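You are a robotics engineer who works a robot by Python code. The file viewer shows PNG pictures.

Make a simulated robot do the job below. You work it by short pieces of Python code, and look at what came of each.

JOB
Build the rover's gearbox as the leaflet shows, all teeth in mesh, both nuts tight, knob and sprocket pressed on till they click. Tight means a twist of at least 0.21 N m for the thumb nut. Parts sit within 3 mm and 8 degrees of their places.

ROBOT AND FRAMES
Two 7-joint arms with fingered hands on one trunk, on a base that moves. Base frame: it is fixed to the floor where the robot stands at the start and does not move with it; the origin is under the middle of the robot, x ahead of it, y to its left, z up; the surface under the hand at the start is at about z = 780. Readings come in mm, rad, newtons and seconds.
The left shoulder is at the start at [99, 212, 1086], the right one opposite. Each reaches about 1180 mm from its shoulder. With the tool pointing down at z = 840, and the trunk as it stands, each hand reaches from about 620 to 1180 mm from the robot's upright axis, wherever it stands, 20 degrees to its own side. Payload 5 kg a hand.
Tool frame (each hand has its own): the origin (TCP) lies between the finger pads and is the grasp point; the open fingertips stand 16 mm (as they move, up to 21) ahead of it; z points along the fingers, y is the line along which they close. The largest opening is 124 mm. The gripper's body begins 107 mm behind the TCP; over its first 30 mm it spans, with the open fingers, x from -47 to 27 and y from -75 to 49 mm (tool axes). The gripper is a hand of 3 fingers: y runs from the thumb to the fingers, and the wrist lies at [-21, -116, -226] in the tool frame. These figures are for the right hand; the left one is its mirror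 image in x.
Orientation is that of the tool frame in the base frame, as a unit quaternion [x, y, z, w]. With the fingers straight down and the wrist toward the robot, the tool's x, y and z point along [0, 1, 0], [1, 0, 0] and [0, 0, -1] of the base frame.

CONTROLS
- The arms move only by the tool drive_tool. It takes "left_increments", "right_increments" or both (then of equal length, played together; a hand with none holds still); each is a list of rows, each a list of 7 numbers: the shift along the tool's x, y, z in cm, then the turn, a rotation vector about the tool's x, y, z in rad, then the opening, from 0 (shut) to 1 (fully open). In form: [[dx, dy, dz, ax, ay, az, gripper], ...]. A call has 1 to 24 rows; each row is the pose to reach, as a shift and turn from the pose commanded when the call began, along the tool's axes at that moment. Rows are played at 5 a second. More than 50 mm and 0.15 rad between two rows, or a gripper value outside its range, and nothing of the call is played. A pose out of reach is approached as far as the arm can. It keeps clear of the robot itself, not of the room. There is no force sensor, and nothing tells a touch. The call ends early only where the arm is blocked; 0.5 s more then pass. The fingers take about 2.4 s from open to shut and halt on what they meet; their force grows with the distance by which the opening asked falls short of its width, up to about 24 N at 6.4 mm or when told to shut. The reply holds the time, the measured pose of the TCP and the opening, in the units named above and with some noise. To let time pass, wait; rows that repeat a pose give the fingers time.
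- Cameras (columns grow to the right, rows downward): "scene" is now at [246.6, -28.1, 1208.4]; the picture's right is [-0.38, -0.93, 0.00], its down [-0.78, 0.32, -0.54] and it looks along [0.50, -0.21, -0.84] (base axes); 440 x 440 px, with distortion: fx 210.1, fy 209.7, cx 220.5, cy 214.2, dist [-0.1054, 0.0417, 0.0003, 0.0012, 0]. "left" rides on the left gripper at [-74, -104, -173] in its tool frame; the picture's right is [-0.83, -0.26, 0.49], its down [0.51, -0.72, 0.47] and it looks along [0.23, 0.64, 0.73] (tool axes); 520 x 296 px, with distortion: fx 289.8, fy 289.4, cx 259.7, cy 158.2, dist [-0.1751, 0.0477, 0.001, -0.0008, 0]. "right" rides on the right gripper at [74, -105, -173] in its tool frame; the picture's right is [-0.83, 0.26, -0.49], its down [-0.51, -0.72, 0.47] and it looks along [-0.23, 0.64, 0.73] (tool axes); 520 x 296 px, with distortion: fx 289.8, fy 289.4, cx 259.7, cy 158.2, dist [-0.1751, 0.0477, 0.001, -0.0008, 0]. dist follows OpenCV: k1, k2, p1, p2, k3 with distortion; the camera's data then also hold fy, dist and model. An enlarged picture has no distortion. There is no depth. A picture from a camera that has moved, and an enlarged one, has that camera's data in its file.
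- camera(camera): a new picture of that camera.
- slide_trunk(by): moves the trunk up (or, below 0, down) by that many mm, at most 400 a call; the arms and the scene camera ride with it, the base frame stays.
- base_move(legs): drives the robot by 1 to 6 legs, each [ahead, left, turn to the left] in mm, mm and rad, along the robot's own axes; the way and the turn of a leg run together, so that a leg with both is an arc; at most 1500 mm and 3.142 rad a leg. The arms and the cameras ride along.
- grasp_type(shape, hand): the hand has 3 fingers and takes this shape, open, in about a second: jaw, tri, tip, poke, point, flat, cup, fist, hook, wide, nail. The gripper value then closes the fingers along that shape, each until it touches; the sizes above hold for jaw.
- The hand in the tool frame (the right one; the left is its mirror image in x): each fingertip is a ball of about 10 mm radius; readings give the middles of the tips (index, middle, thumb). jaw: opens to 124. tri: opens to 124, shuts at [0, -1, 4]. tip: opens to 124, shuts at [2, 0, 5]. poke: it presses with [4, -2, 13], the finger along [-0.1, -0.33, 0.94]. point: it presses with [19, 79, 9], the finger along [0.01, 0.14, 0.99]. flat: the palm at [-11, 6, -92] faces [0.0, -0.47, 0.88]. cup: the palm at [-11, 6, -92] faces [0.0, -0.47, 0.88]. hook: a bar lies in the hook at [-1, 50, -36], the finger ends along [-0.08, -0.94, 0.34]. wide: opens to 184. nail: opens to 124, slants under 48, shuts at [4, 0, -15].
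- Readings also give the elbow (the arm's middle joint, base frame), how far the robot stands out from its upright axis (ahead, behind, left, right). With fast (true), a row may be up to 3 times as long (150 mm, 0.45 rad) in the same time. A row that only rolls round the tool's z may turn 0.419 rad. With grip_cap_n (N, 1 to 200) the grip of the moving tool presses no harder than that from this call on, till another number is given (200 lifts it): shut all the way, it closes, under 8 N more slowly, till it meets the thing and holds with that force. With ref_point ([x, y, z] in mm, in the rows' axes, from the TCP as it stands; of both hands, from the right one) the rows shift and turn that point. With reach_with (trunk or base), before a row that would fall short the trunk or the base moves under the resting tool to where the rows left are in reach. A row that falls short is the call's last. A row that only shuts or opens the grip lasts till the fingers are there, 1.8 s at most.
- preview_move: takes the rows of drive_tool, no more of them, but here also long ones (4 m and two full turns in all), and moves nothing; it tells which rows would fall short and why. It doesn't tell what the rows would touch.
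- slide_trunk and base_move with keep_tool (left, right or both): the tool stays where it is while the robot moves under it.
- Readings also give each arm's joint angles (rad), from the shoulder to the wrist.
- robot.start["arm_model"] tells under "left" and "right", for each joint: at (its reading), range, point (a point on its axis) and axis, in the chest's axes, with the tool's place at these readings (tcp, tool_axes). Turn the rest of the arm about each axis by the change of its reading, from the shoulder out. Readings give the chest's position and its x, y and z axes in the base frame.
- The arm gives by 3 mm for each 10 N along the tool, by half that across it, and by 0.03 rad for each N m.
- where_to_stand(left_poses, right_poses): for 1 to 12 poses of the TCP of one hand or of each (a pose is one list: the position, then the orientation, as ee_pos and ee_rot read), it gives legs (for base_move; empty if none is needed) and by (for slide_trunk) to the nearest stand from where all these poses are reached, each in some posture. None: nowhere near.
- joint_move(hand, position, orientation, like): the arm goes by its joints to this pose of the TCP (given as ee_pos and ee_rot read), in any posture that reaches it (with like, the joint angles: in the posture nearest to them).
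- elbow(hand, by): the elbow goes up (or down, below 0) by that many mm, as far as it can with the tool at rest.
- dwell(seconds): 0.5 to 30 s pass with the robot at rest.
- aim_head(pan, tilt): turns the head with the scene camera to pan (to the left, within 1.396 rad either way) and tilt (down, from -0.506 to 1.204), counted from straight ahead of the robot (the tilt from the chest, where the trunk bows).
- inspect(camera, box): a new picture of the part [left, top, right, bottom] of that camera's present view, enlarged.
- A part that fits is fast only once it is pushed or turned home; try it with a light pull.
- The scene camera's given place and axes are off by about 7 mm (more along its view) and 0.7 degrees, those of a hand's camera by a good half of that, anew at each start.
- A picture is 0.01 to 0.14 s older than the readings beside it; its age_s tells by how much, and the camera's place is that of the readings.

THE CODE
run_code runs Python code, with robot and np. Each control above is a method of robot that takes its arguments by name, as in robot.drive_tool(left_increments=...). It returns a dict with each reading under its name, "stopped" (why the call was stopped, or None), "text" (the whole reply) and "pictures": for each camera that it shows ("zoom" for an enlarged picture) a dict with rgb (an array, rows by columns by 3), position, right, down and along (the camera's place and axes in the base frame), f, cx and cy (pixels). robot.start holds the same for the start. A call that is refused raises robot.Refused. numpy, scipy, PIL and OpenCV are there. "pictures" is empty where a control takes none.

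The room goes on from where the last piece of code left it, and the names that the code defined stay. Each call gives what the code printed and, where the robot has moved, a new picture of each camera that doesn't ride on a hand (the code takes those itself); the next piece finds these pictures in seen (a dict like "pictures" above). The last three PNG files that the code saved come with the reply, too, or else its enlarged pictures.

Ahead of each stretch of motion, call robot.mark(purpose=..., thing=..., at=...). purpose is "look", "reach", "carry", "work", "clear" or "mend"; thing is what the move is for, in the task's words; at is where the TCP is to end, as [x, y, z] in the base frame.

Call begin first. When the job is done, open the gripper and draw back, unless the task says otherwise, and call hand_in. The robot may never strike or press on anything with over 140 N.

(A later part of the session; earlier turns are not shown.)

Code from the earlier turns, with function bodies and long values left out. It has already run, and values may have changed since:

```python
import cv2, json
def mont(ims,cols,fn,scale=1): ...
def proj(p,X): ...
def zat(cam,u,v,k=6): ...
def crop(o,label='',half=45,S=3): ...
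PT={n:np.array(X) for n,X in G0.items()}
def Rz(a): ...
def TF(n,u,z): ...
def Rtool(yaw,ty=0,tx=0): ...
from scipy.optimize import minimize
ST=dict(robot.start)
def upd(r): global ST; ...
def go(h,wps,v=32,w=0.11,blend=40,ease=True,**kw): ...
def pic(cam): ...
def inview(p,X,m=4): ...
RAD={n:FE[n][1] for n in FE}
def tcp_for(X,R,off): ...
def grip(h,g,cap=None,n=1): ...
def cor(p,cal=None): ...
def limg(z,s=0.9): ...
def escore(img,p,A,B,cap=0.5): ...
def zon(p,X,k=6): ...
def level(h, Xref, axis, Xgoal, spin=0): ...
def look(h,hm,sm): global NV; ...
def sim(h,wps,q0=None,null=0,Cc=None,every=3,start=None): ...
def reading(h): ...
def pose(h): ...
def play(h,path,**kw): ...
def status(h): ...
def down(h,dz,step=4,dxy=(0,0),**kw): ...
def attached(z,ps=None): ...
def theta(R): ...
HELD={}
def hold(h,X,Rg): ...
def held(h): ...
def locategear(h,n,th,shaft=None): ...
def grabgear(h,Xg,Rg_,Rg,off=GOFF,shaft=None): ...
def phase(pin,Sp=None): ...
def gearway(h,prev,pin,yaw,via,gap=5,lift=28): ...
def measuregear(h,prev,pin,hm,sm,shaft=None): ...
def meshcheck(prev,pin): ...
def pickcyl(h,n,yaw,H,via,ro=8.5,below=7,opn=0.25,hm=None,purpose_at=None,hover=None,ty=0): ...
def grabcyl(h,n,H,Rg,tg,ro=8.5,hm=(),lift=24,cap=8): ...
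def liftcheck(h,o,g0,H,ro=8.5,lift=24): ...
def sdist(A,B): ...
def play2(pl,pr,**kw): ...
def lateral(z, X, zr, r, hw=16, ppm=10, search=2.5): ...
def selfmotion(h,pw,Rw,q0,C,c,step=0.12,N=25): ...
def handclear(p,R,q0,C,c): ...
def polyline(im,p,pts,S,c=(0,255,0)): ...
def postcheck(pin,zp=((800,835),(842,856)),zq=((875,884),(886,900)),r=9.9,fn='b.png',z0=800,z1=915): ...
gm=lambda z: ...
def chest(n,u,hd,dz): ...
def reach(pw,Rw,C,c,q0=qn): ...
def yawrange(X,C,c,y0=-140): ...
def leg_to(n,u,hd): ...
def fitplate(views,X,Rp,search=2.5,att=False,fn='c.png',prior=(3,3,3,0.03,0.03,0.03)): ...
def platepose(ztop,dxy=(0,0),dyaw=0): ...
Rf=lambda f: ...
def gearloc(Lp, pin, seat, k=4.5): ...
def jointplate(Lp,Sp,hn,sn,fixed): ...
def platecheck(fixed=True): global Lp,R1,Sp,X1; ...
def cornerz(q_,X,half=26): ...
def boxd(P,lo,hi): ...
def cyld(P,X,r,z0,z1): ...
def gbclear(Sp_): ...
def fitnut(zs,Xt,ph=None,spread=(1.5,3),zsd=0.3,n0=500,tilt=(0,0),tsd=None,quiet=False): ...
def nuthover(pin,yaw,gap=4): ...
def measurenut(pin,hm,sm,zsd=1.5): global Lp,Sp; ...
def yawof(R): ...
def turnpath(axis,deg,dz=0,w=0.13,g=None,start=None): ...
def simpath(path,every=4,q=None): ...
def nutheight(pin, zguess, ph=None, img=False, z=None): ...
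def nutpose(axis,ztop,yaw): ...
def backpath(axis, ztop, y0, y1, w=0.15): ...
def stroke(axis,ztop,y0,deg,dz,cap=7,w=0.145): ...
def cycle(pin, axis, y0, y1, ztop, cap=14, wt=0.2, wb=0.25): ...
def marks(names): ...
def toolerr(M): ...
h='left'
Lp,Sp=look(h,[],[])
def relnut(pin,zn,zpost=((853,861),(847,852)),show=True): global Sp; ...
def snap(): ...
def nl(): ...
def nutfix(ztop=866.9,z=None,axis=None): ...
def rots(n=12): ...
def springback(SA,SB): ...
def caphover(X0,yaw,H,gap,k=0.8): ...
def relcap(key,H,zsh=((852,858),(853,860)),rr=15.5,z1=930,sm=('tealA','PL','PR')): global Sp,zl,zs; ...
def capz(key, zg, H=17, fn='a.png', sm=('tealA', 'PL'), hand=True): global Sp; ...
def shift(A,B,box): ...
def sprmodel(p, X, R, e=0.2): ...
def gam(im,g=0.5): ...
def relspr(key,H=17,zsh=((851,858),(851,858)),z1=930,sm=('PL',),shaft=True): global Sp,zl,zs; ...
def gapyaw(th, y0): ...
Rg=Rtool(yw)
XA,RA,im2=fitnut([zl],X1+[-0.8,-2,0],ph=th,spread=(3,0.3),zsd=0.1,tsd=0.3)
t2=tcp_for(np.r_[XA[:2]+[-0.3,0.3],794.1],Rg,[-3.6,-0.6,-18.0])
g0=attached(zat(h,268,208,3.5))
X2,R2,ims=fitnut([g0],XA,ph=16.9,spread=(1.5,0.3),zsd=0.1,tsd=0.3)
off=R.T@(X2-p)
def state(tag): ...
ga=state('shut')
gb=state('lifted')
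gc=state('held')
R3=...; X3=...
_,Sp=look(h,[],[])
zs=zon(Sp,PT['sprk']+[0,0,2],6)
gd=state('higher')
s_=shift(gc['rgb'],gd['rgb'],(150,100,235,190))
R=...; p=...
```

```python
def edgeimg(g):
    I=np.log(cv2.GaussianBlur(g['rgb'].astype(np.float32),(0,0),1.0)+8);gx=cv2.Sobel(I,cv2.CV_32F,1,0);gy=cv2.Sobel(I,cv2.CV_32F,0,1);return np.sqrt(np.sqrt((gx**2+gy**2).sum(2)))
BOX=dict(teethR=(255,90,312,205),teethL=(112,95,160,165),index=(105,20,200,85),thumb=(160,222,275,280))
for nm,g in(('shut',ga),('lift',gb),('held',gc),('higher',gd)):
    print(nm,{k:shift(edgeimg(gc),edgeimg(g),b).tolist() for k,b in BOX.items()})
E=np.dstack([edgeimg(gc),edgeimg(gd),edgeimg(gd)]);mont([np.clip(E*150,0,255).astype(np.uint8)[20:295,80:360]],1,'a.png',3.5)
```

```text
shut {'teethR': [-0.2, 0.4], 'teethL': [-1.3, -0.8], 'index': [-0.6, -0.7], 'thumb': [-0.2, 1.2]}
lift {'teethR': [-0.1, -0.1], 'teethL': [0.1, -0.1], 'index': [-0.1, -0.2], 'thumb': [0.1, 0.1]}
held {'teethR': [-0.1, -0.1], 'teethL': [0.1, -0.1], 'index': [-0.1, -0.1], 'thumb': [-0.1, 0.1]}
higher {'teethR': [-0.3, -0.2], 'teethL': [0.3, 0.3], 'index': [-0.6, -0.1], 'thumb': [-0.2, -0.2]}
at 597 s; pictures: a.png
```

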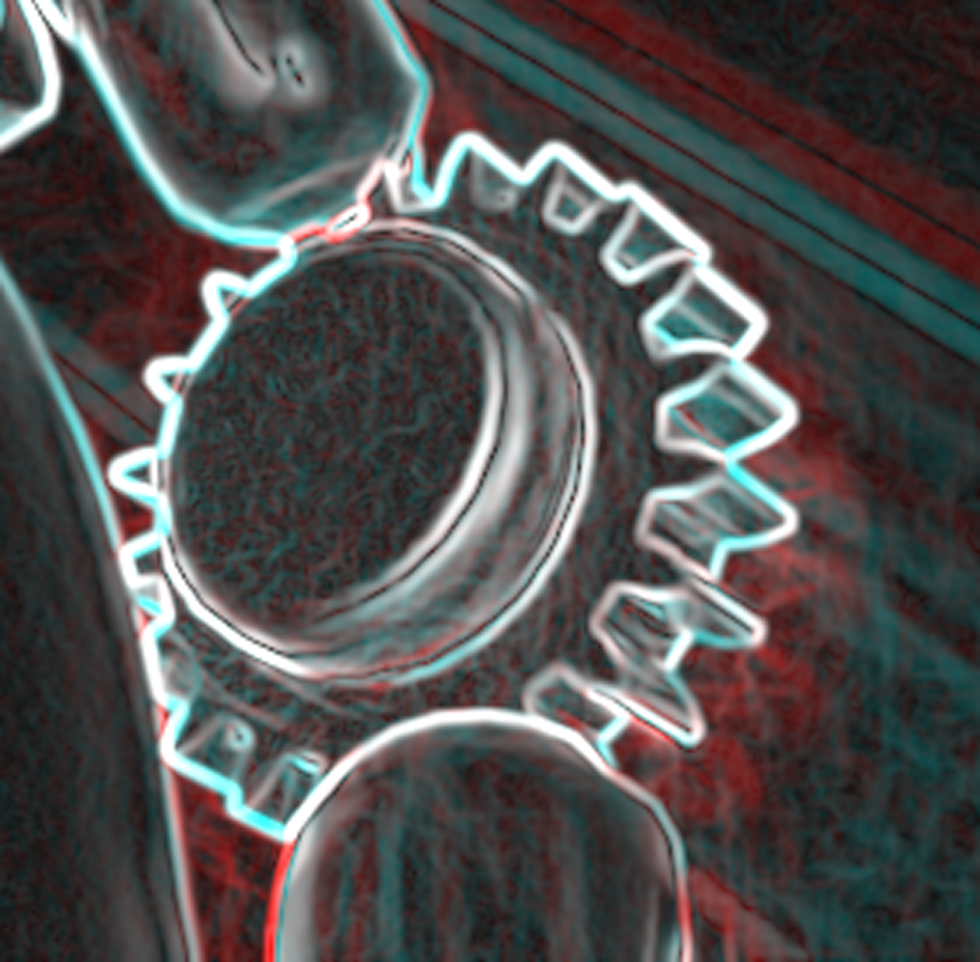

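```python
ph_,Rh_=caphover(PT['tealA']+[-0.5,-1.5,0],-155,17,27)
p,R=pose(h)
wps=[(p+[-4,0,50],R),(TF(505,-45,915),Rtool(-135)),(TF(440,-145,918),Rtool(-152)),(ph_+[0,1,16],Rh_),(ph_,Rh_)]
q=sim(h,wps,every=5)
go(h,wps,v=20,w=0.07,blend=40);ge=state('hover')
if ST['left_opening']>30: d,X1,R1,Xs=relspr('tealA')
```

```text
0 [581.  40. 829.] err 0 marg 0.68 [ 2.02  0.71 -1.88  1.73  2.11 -0.89 -1.17] E [ 499.  514. 1201.] {'cam': (54, 0)}
5 [512. -38. 910.] err 0 marg 0.70 [ 2.11  0.58 -1.83  1.81  2.15 -0.98 -1.13] E [ 522.  453. 1240.] {'cam': (49, 0)}
10 [ 432. -157.  915.] err 0 marg 0.68 [ 2.08  0.28 -1.78  1.7   2.19 -1.08 -1.25] E [ 541.  311. 1230.] {'cam': (41, 0)}
12 [ 421. -177.  895.] err 0 marg 0.63 [ 2.05  0.23 -1.79  1.66  2.17 -1.07 -1.28] E [ 539.  288. 1216.] {'cam': (42, 0)}
min {'leaf': 109, 'leaf2': 205, 'wall': 154, 'side': 469, 'low': 188, 'cam': 41} margin 0.63 err 0.0
left cmd [ 371.5 -265.8  895.1] read-cmd [2.1 1.8 0.3] nu [ 421.1 -176.9] yaw -155.0 tilt [0.68 0.41] open 36.6 q [ 2.047  0.241 -1.775  1.669  2.168 -1.077 -1.271] E [ 540.  293. 1212.] {'cam': (43, 0)} t 601.7
hover t 601.7 open 36.6 [-4.4, 28.7, -14.6] [-2.8, -30.1, -16.3]
s112 delta [-0.01  0.02 -0.   -0.03 -0.01  0.  ] {'PL': 0.01} dropped []
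nut top [ 372.35 -260.24  913.57] tilt [3.4 2.1] flat at 13.1 score 0.543
nut top [ 373.08 -259.6   913.5 ] tilt [3.4 2. ] flat at 13.6 score 0.503
hand: shaft 0.2 7.4 foot -1.15 [-0.73  0.69  0.  ] | scene: shaft -0.9 7.7 foot -0.81 [-0.85 -0.53  0.  ] scene foot off [ 1.25 -0.48 27.04]
foot off [ 0.68 -1.25] read-cmd [2.1 1.8 0.3] in tool [ -4.99  -1.88 -18.59]
at 602 s; pictures: scene, c.png, b.png, a.png
```

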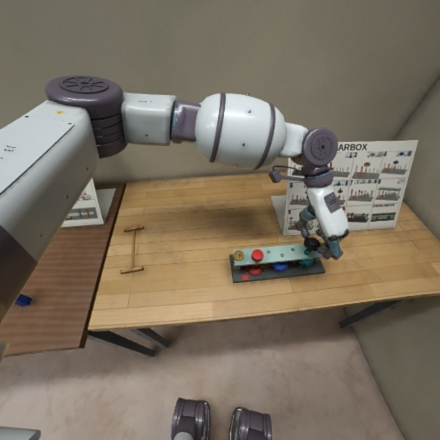

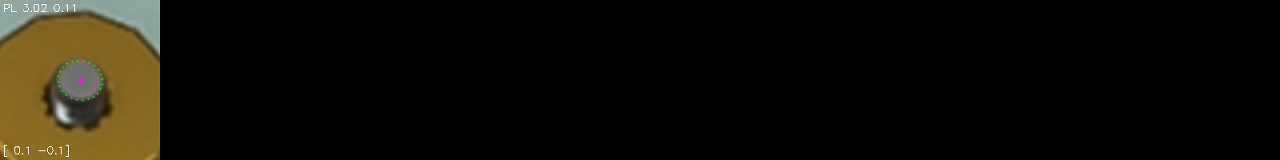

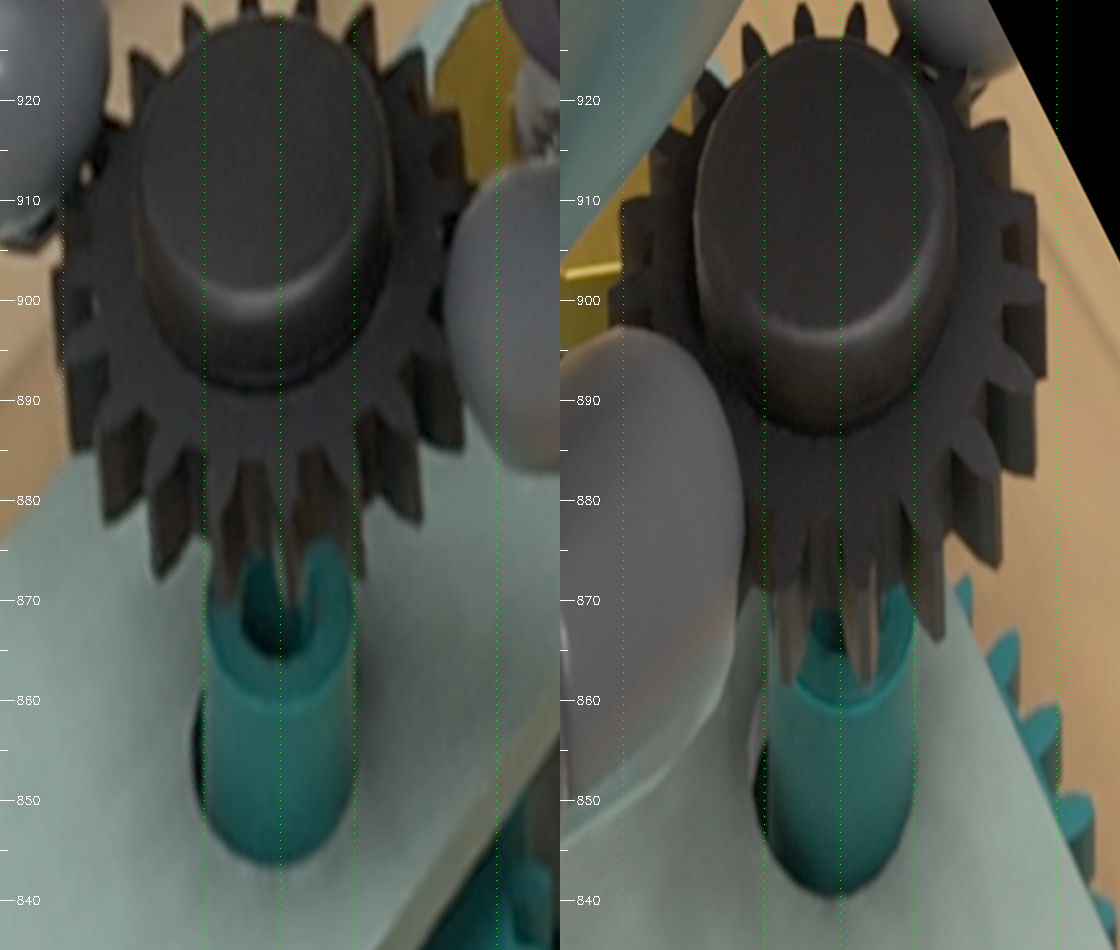

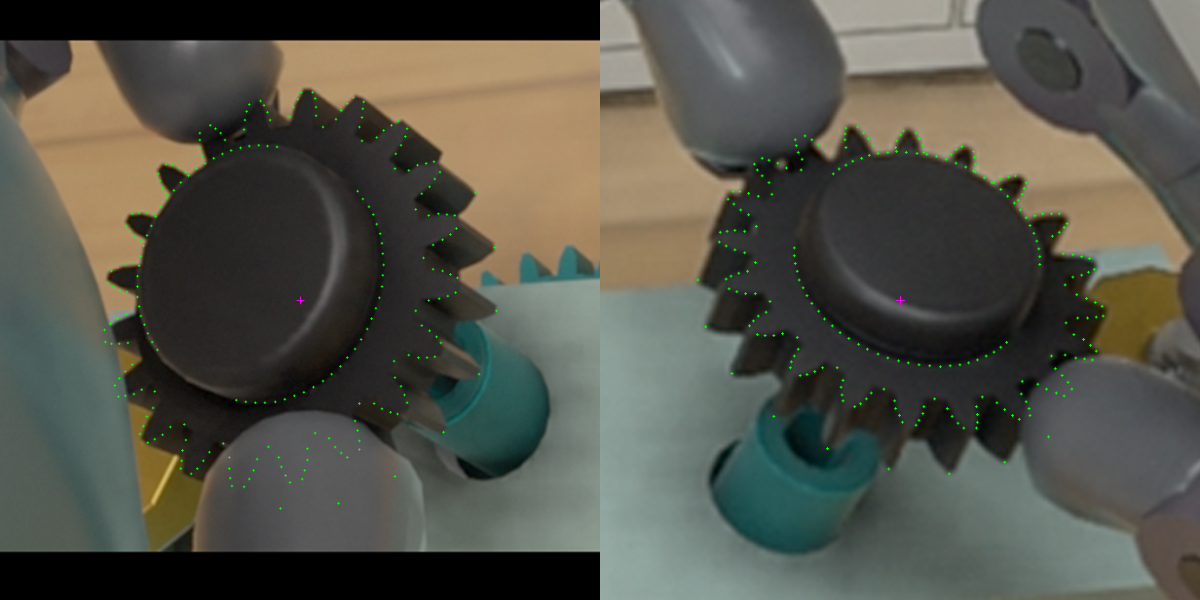

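```python
foot=X1-R1[:,2]*17;a=np.array([R1[0,2],R1[1,2],1.0])
p2,R2=level(h,foot,a,foot+[-1.0,0.7,-25.0])
go(h,[(p2+[0,0,12],R2),(p2,R2)],v=6,w=0.035,blend=8)
d,X1,R1,Xs=relspr('tealA',z1=915)
```

```text
left cmd [ 370.6 -265.   869.9] read-cmd [ 0.6  1.6 -0.9] nu [ 420.1 -176.3] yaw -155.0 tilt [-0.61 -3.29] open 37.1 q [ 2.049  0.206 -1.824  1.66   2.119 -1.063 -1.239] E [ 538.  276. 1213.] {'cam': (43, 0)} t 603.3
s113 delta [-0.01  0.01 -0.   -0.01 -0.01  0.  ] {'PL': 0.01} dropped []
nut top [ 369.88 -260.36  888.61] tilt [-0.4 -1.1] flat at 13.9 score 0.589
nut top [ 370.2  -259.46  888.63] tilt [-0.3 -1.2] flat at 14.2 score 0.471
hand: shaft -0.6 7.7 foot 0.43 [-0.75  0.66  0.  ] | scene: shaft 2.2 7.7 foot 0.11 [-0.85 -0.53  0.  ] scene foot off [-0.51  0.61  2.14]
foot off [0.87 2.54] read-cmd [ 0.6  1.6 -0.9] in tool [ -4.88  -1.38 -18.62]
at 603 s; pictures: scene, c.png, b.png, a.png
```

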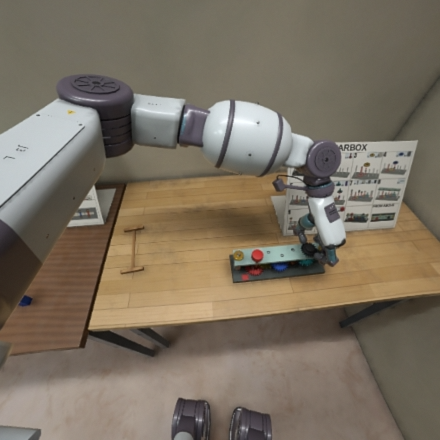

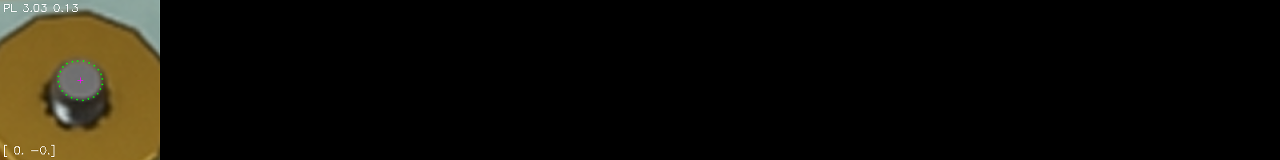

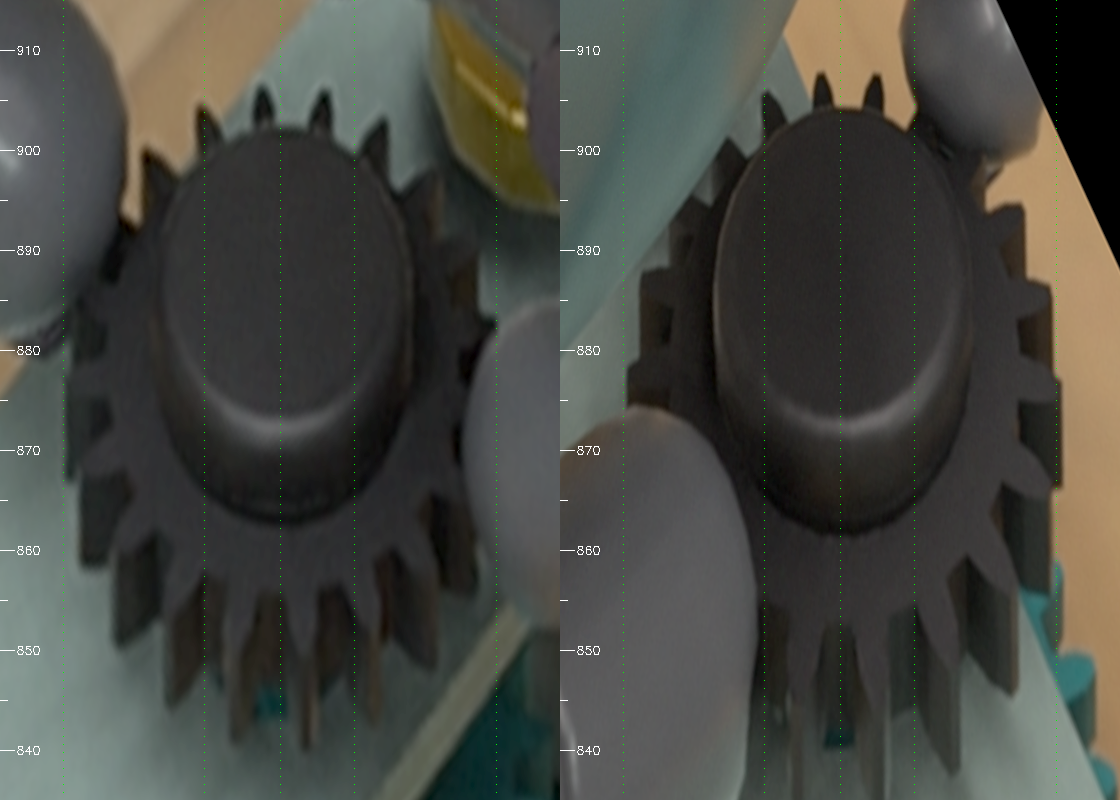

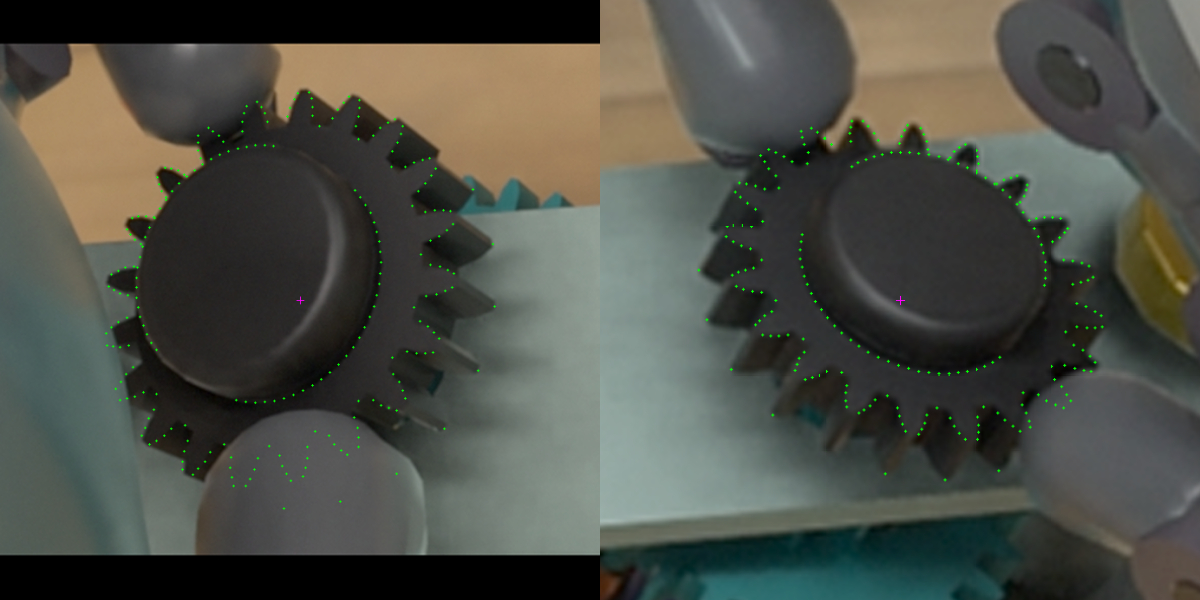

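```python
p,R=pose(h)
play(h,[(p+[0.25,-0.25,-d_],R,0) for d_ in (0.6,1.8,3.4,5.2,7.2,9)]);status(h)
def sprz(zg,hand=True,fn='a.png'):
    global Sp
    _,Sp=look(h,[],['PL']);zs=zon(Sp,np.r_[PT['tealA'][:2],zg-8],6);P=cor(zs);I=limg(zs,0.9);ims=[];A0=PT['tealA'][:2]
    def sc(x,e=0.2): return -escore(I,P,*sprmodel(P,np.r_[A0+x[2:4],x[0]],Rz(np.radians(x[1])),e),cap=0.35)+0.02*(x[2]**2+x[3]**2)/0.15**2
    _,zz,a_=min([(sc(np.array([zz,a_,0,0]),0.4),zz,a_) for zz in np.arange(zg-6,zg+8.1,0.5) for a_ in np.arange(0,18,1.5)])
    x0=np.array([zz,a_,0,0.]);f=minimize(sc,x0,method='Nelder-Mead',options=dict(xatol=0.005,fatol=1e-5,maxfev=300,initial_simplex=x0+np.r_[np.zeros((1,4)),np.diag([.3,1.0,.05,.05])]))
    print('head camera: top z %.2f teeth %.1f score %.2f'%(f.x[0],f.x[1]%18,-f.fun),f.x[2:].round(2))
    X=np.r_[A0+f.x[2:4],f.x[0]];A_,B_=sprmodel(P,X,Rz(np.radians(f.x[1])));u,v=proj(P,X-[0,0,8])[0]
    ims=[cv2.resize(crop(dict(z=dict(zs,rgb=gam(zs['rgb'],0.6)),u=u,v=v,ring=proj(P,(A_+B_)/2)),half=75,S=4),(600,600))]
    if hand:
        X,Rn_=held(h);X1,R1,im=fitnut([attached(zat(h,268,208,3.5))],X,ph=np.degrees(theta(Rn_)),tilt=np.degrees(Rn_[:2,2]),spread=(1.5,3),zsd=2);ims+=im
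        p,R=pose(h);print('in tool',(R.T@(X1-p)).round(2),'was',HELD[h][0].round(2))
    mont(ims,2,fn);return f.x[0]
zk=sprz(879.6)
```

```text
left cmd [ 370.8 -265.2  860.9] read-cmd [0.2 0.8 0.7] nu [ 420.4 -176.5] yaw -155.0 tilt [-0.61 -3.29] open 36.8 q [ 2.059  0.202 -1.843  1.658  2.129 -1.047 -1.25 ] E [ 538.  274. 1210.] {'cam': (43, 0)} t 604.9
s114 delta [ 0.02  0.04 -0.01 -0.05  0.02 -0.  ] {'PL': 0.03} dropped []
head camera: top z 879.23 teeth 0.9 score 0.44 [-0.1  -0.05]
nut top [ 370.56 -260.59  880.  ] tilt [-0.6 -0.7] flat at 12.8 score 0.561
in tool [ -4.81  -1.82 -18.98] was [ -4.88  -1.38 -18.62]
at 605 s; pictures: scene, c.png, a.png
```

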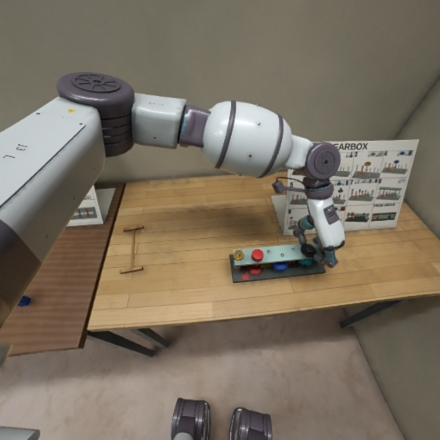

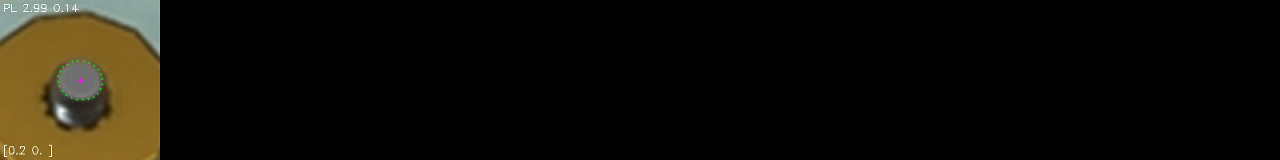

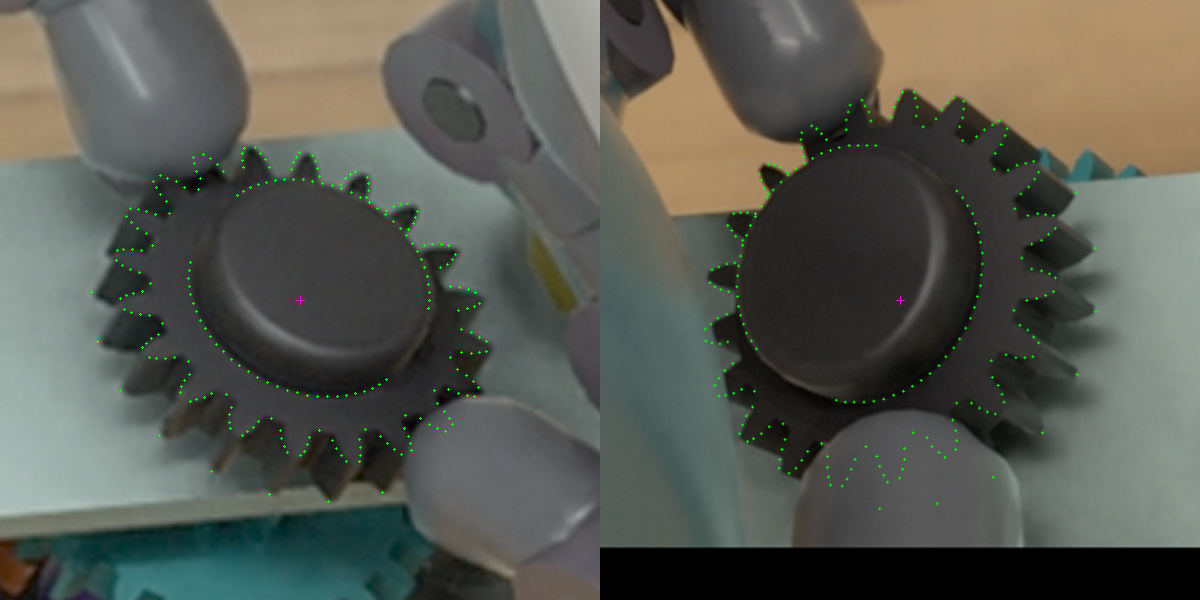

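```python
robot.mark(purpose='work',thing='sprocket',at=[370.8,-265.2,856.0])
p,R=pose(h)
play(h,[(p-[0,0,d_],R,0) for d_ in (0.5,1.5,3,5,7,9,10.5,12,13)],grip_cap_n=200);status(h);print(ST['left_fingertips'])
zk=sprz(875)
H0=zat('scene',300,259,6)['rgb'];mont([H0],1,'b.png',2.2)
```

```text
left cmd [ 370.8 -265.2  847.9] read-cmd [2.1 0.8 8.7] nu [ 420.4 -176.5] yaw -155.0 tilt [-0.61 -3.29] open 34.3 q [ 2.051  0.201 -1.841  1.655  2.119 -1.047 -1.25 ] E [ 537.  274. 1207.] {'cam': (50, 0)} t 606.8
[[-4.9, 26.4, -14.5], [11.8, -3.2, -70.4], [-1.7, -28.7, -15.9]]
s115 delta [-0.05  0.02 -0.   -0.03 -0.06  0.01] {'PL': 0.03} dropped []
head camera: top z 876.47 teeth 17.8 score 0.45 [-0.01 -0.02]
nut top [ 370.85 -260.77  866.34] tilt [-0.1 -1.9] flat at 11.5 score 0.572
in tool [ -4.57  -2.03 -18.32] was [ -4.88  -1.38 -18.62]
at 607 s; pictures: scene, c.png, a.png, b.png
```

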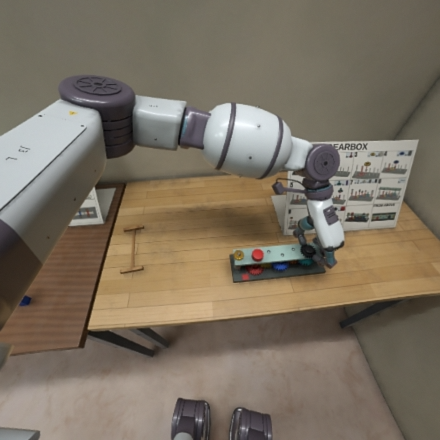

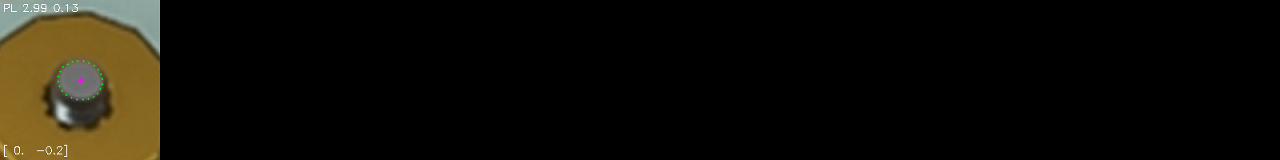

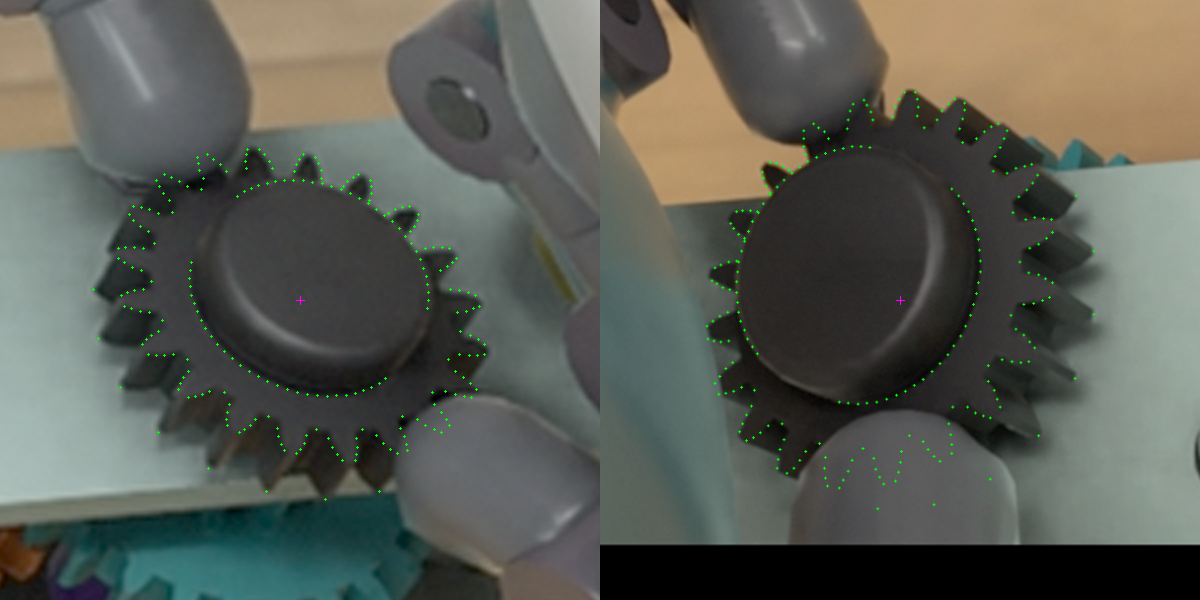

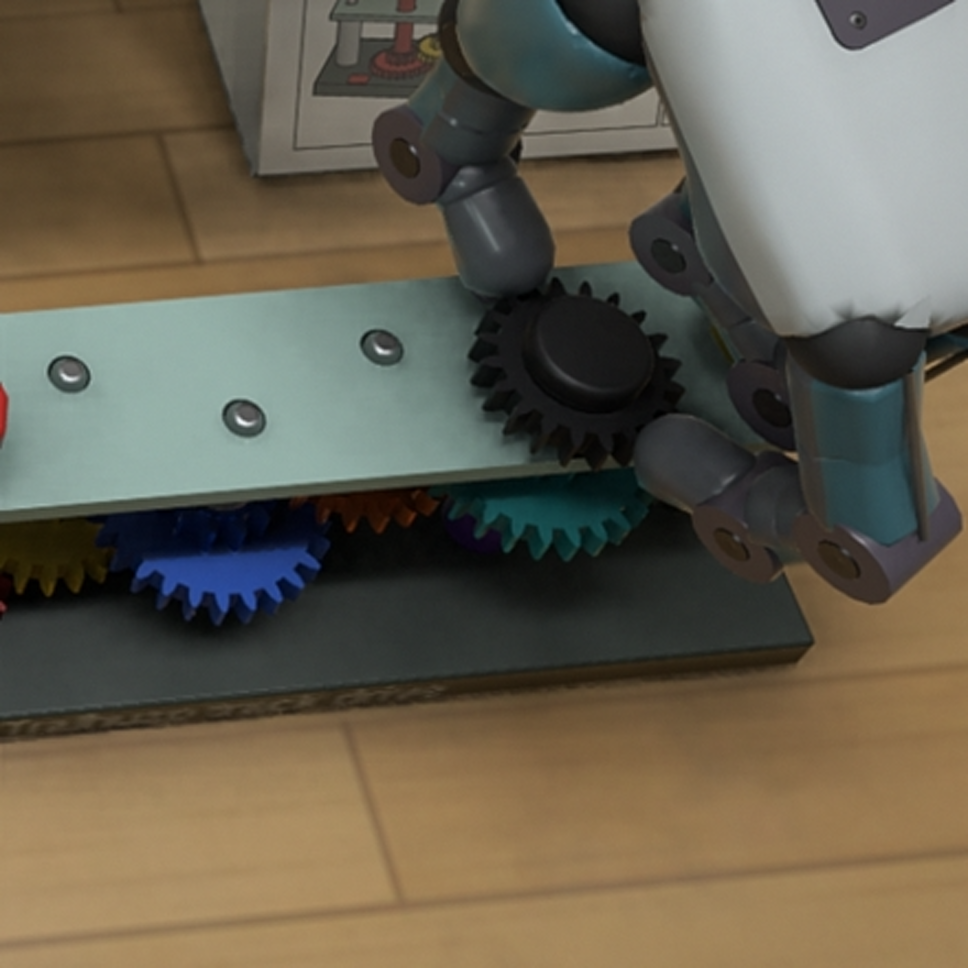

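```python
p,R=pose(h)
play(h,[(p-[0,0,d_],R,0) for d_ in (1.2,2.4,3.5)],grip_cap_n=200);status(h)
zk=sprz(876,fn='b.png');pz=reading(h)[0][2]
p,R=pose(h)
go(h,[(np.r_[p[:2],pz+0.3],R)],v=3)
zk=sprz(876);H1=zat('scene',300,259,6)['rgb']
```

```text
left cmd [ 370.8 -265.2  844.4] read-cmd [ 0.8  2.1 11.3] nu [ 420.4 -176.5] yaw -155.0 tilt [-0.61 -3.29] open 36.0 q [ 2.053  0.199 -1.847  1.655  2.107 -1.045 -1.241] E [ 536.  274. 1208.] {'cam': (51, 0)} t 607.8
s116 delta [-0.03  0.02 -0.   -0.02 -0.03  0.01] {'PL': 0.02} dropped []
head camera: top z 877.39 teeth 16.4 score 0.32 [0.02 0.01]
nut top [ 370.17 -261.99  864.36] tilt [ 2.3 -0.9] flat at 12.4 score 0.494
in tool [ -3.53  -1.19 -19.9 ] was [ -4.88  -1.38 -18.62]
left cmd [ 370.8 -265.2  856. ] read-cmd [1.4 3.3 0.9] nu [ 420.4 -176.5] yaw -155.0 tilt [-0.61 -3.29] open 33.2 q [ 2.054  0.199 -1.841  1.66   2.105 -1.051 -1.234] E [ 540.  273. 1209.] {'cam': (46, 0)} t 609.0
s117 delta [ 0.01  0.08 -0.01 -0.09  0.02  0.  ] {'PL': 0.04} dropped []
head camera: top z 877.26 teeth 17.7 score 0.34 [0.05 0.02]
nut top [ 371.46 -260.94  876.08] tilt [ 1.9 -1.1] flat at 12.8 score 0.506
in tool [ -4.29  -2.68 -19.92] was [ -4.88  -1.38 -18.62]
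at 609 s; pictures: scene, b.png, c.png, a.png
```

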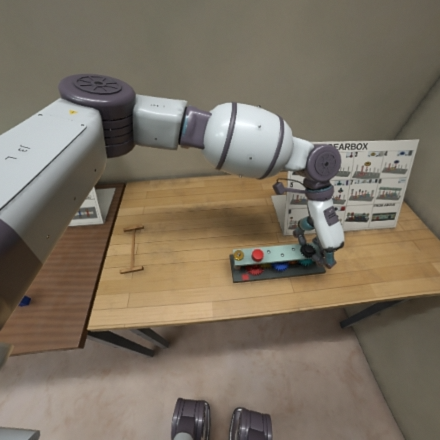

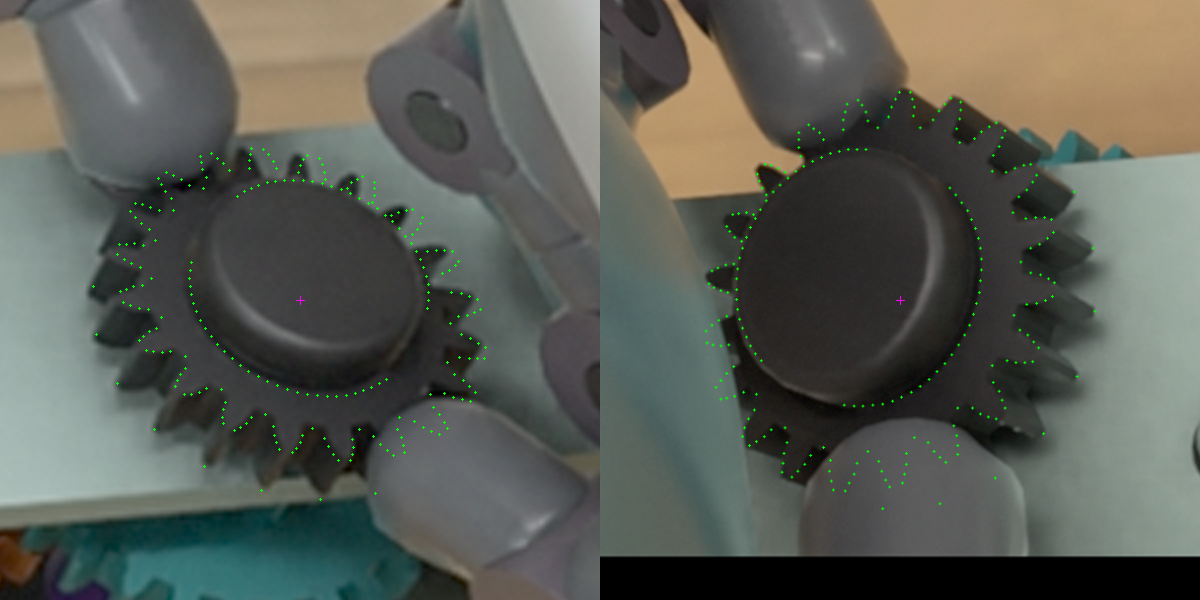

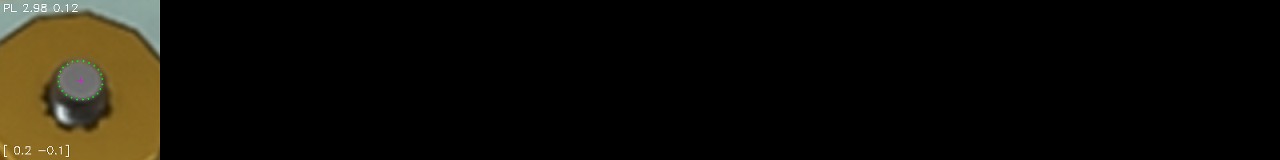

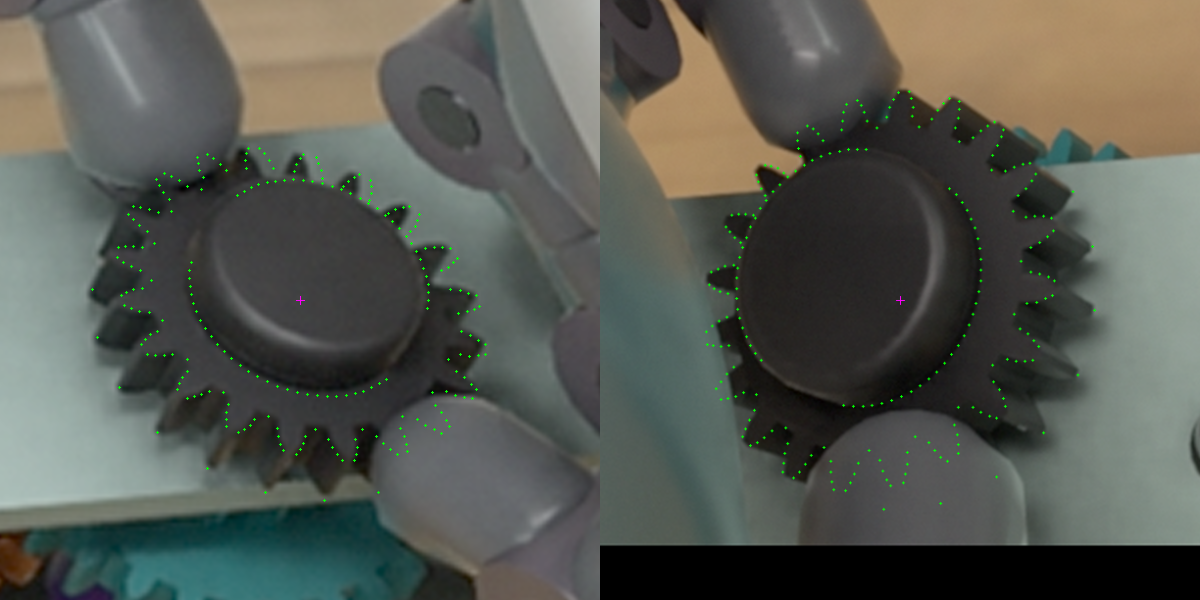

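```python
print(RAD)
Lq=pic(h);mont([gam(Lq['rgb'],0.7)],1,'a.png',2.6)
for n in('P2','P3','P4','PL','PR'): print(n,inview(Lq,PT[n],6))
```

```text
{'blue': 4, 'yellow': 4, 'orange': 4, 'red': 4, 'teal': 4, 'knob': 15.3, 'sprk': 12.1, 'nut1': 3.5, 'nut2': 3.5, 'pillar': 4, 'grey': 4, 'white': 4, 'black1': 4, 'black2': 4, 'purple': 4, 'white2': 4, 'hA': 4.55, 'hB': 8.33, 'hC': 4.6, 'hD': 4.6, 'hE': 4.6, 'hF': 8.33, 'hG': 4.55, 'P1': 1.85, 'P2': 2.15, 'P3': 2.15, 'P4': 2.15, 'P5': 1.85, 'PL': 3.05, 'PR': 3.05, 'grey2': 4, 'wA': 4, 'wB': 4, 'pillar2': 4, 'redA': 4.1, 'tealA': 4.12}
P2 (np.float64(416.98901723447693), np.float64(227.74132516479702))
P3 (np.float64(354.7237394244361), np.float64(208.45160734671978))
P4 (np.float64(300.89771673767854), np.float64(233.27204237193908))
PL None
PR (np.float64(187.031708998204), np.float64(220.9813842354173))
at 609 s; pictures: a.png
```

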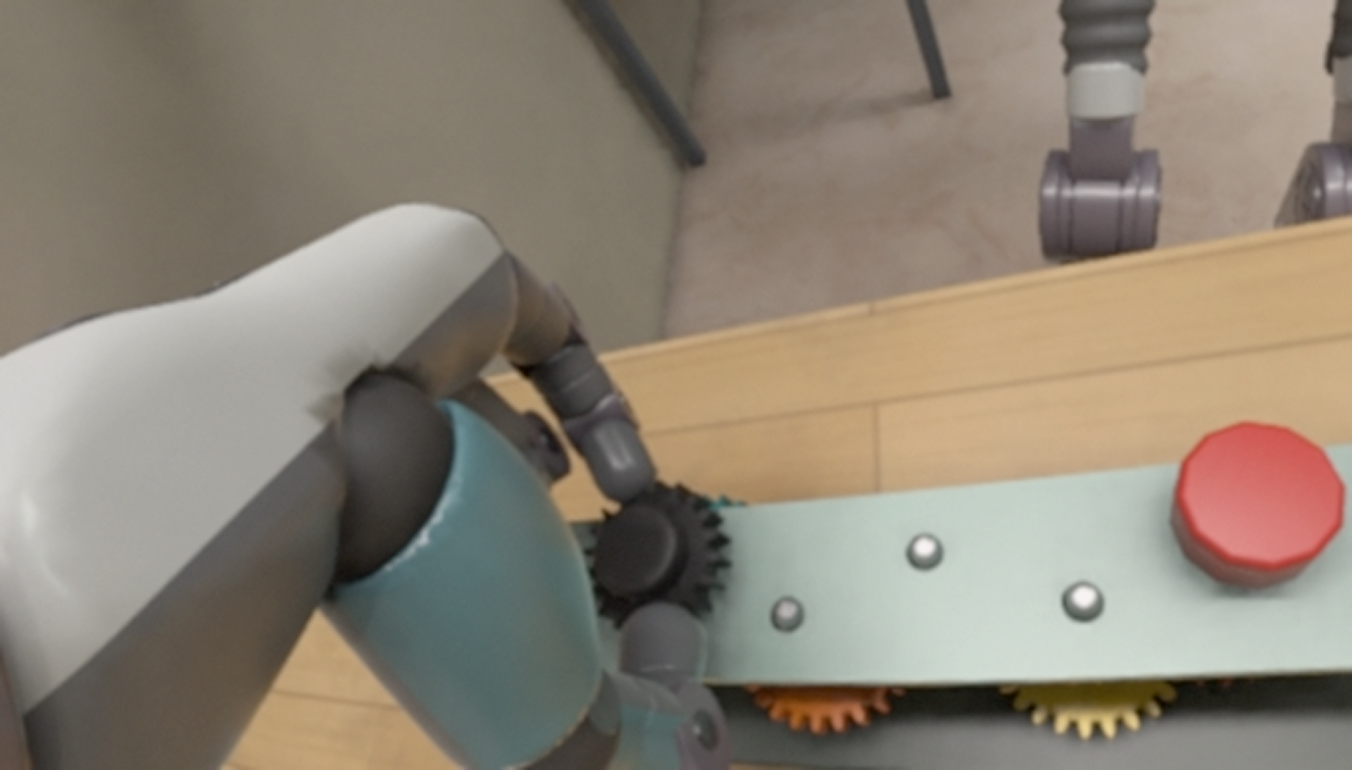

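```python
def sprtri(zg=875.5,fn='a.png'):
    global Lp,Sp
    Lp,Sp=look(h,['P2','P3','P4'],['PL'])
    Xg=np.r_[PT['tealA'][:2]+[0.5,0.3],zg];zl=zon(Lp,Xg-[0,0,8],4);zs=zon(Sp,Xg-[0,0,8],6)
    X,R,ims=fitnut([zl,zs],Xg,spread=(2,1.5),zsd=4,n0=900);print('off axis',(X-PT['tealA']).round(2),'teeth',np.degrees(theta(R))%18);mont(ims,2,fn);return X,R
Xt,Rt=sprtri()
```

```text
l118 delta [-0.22 -0.86 -0.4   0.6  -0.12 -0.18] {'P2': 0.19, 'P3': 0.2} dropped ['P4']
s118 delta [ 0.01  0.08 -0.02 -0.1   0.01  0.  ] {'PL': 0.05} dropped []
nut top [ 372.27 -260.02  875.43] tilt [ 1.8 -0.8] flat at 18.9 score 0.482
off axis [ 1.44 -0.29  5.93] teeth 0.8709686105040859
at 609 s; pictures: c.png, a.png
```

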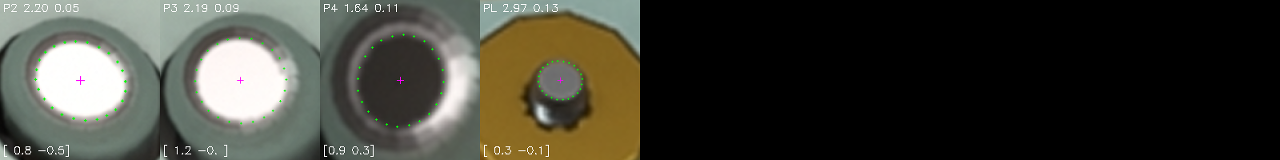

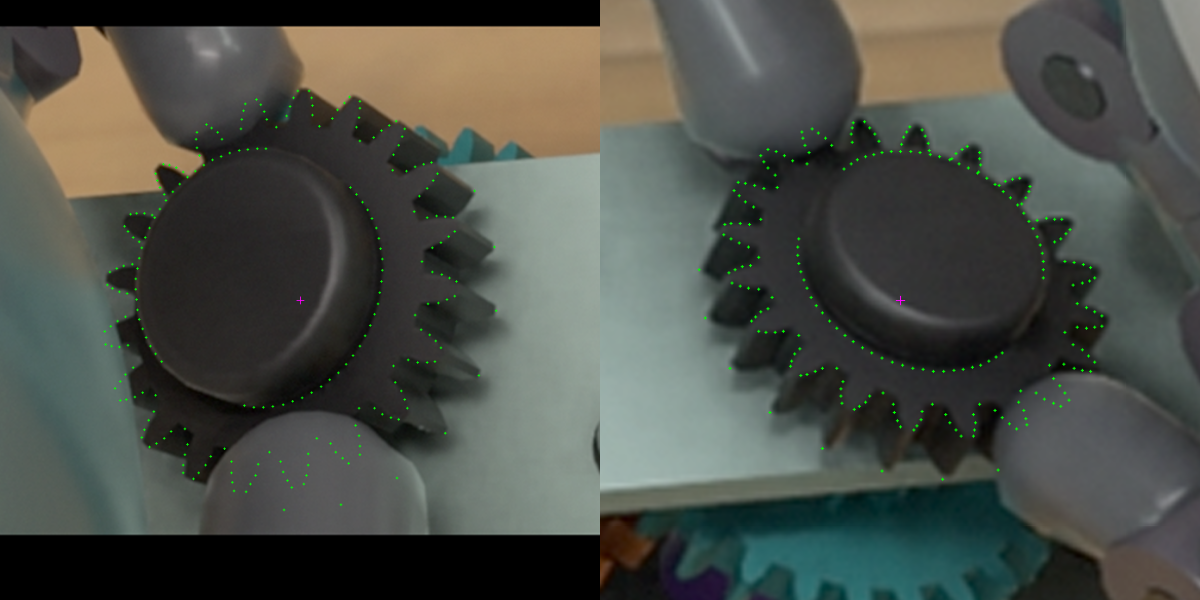

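```python
H1=zat('scene',300,259,6)['rgb'];L1=zat(h,286,192,6)
p,R=pose(h)
play(h,[(p+[0,0,d_],R,0) for d_ in (1.0,2.2,3.4)]);status(h)
H2=zat('scene',300,259,6)['rgb'];L2=zat(h,286,192,6)
BX=dict(pin4=(160,146,188,170),pin3=(98,178,125,202),base=(335,280,378,312),teal=(205,222,290,258),orange=(140,222,198,245),sprocket=(212,130,290,205))
print({k:shift(H1,H2,b).tolist() for k,b in BX.items()})
Xt,Rt=sprtri(878.5)
mont([gam(H1[90:330,120:400],0.7),gam(H2[90:330,120:400],0.7)],2,'b.png',3)
```

```text
left cmd [ 370.8 -265.2  859.4] read-cmd [ 2.1  1.2 -1.3] nu [ 420.4 -176.5] yaw -155.0 tilt [-0.61 -3.29] open 32.0 q [ 2.054  0.199 -1.84   1.66   2.105 -1.052 -1.232] E [ 540.  273. 1209.] {'cam': (44, 0)} t 609.8
{'pin4': [-0.2, 0.2], 'pin3': [-0.2, 0.3], 'base': [-0.2, 0.3], 'teal': [0.2, 0.2], 'orange': [-0.3, 0.3], 'sprocket': [-0.3, 0.2]}
l119 delta [ 0.03 -1.19 -0.02  0.82  0.02 -0.26] {'P2': 0.04, 'P3': 0.07} dropped ['P4']
s119 delta [-0.01  0.02 -0.   -0.03 -0.01  0.  ] {'PL': 0.02} dropped []
nut top [ 372.42 -260.16  876.3 ] tilt [ 1.8 -0.6] flat at 19.1 score 0.481
off axis [ 1.58 -0.43  6.8 ] teeth 1.1308894042354112
at 610 s; pictures: scene, c.png, a.png, b.png
```

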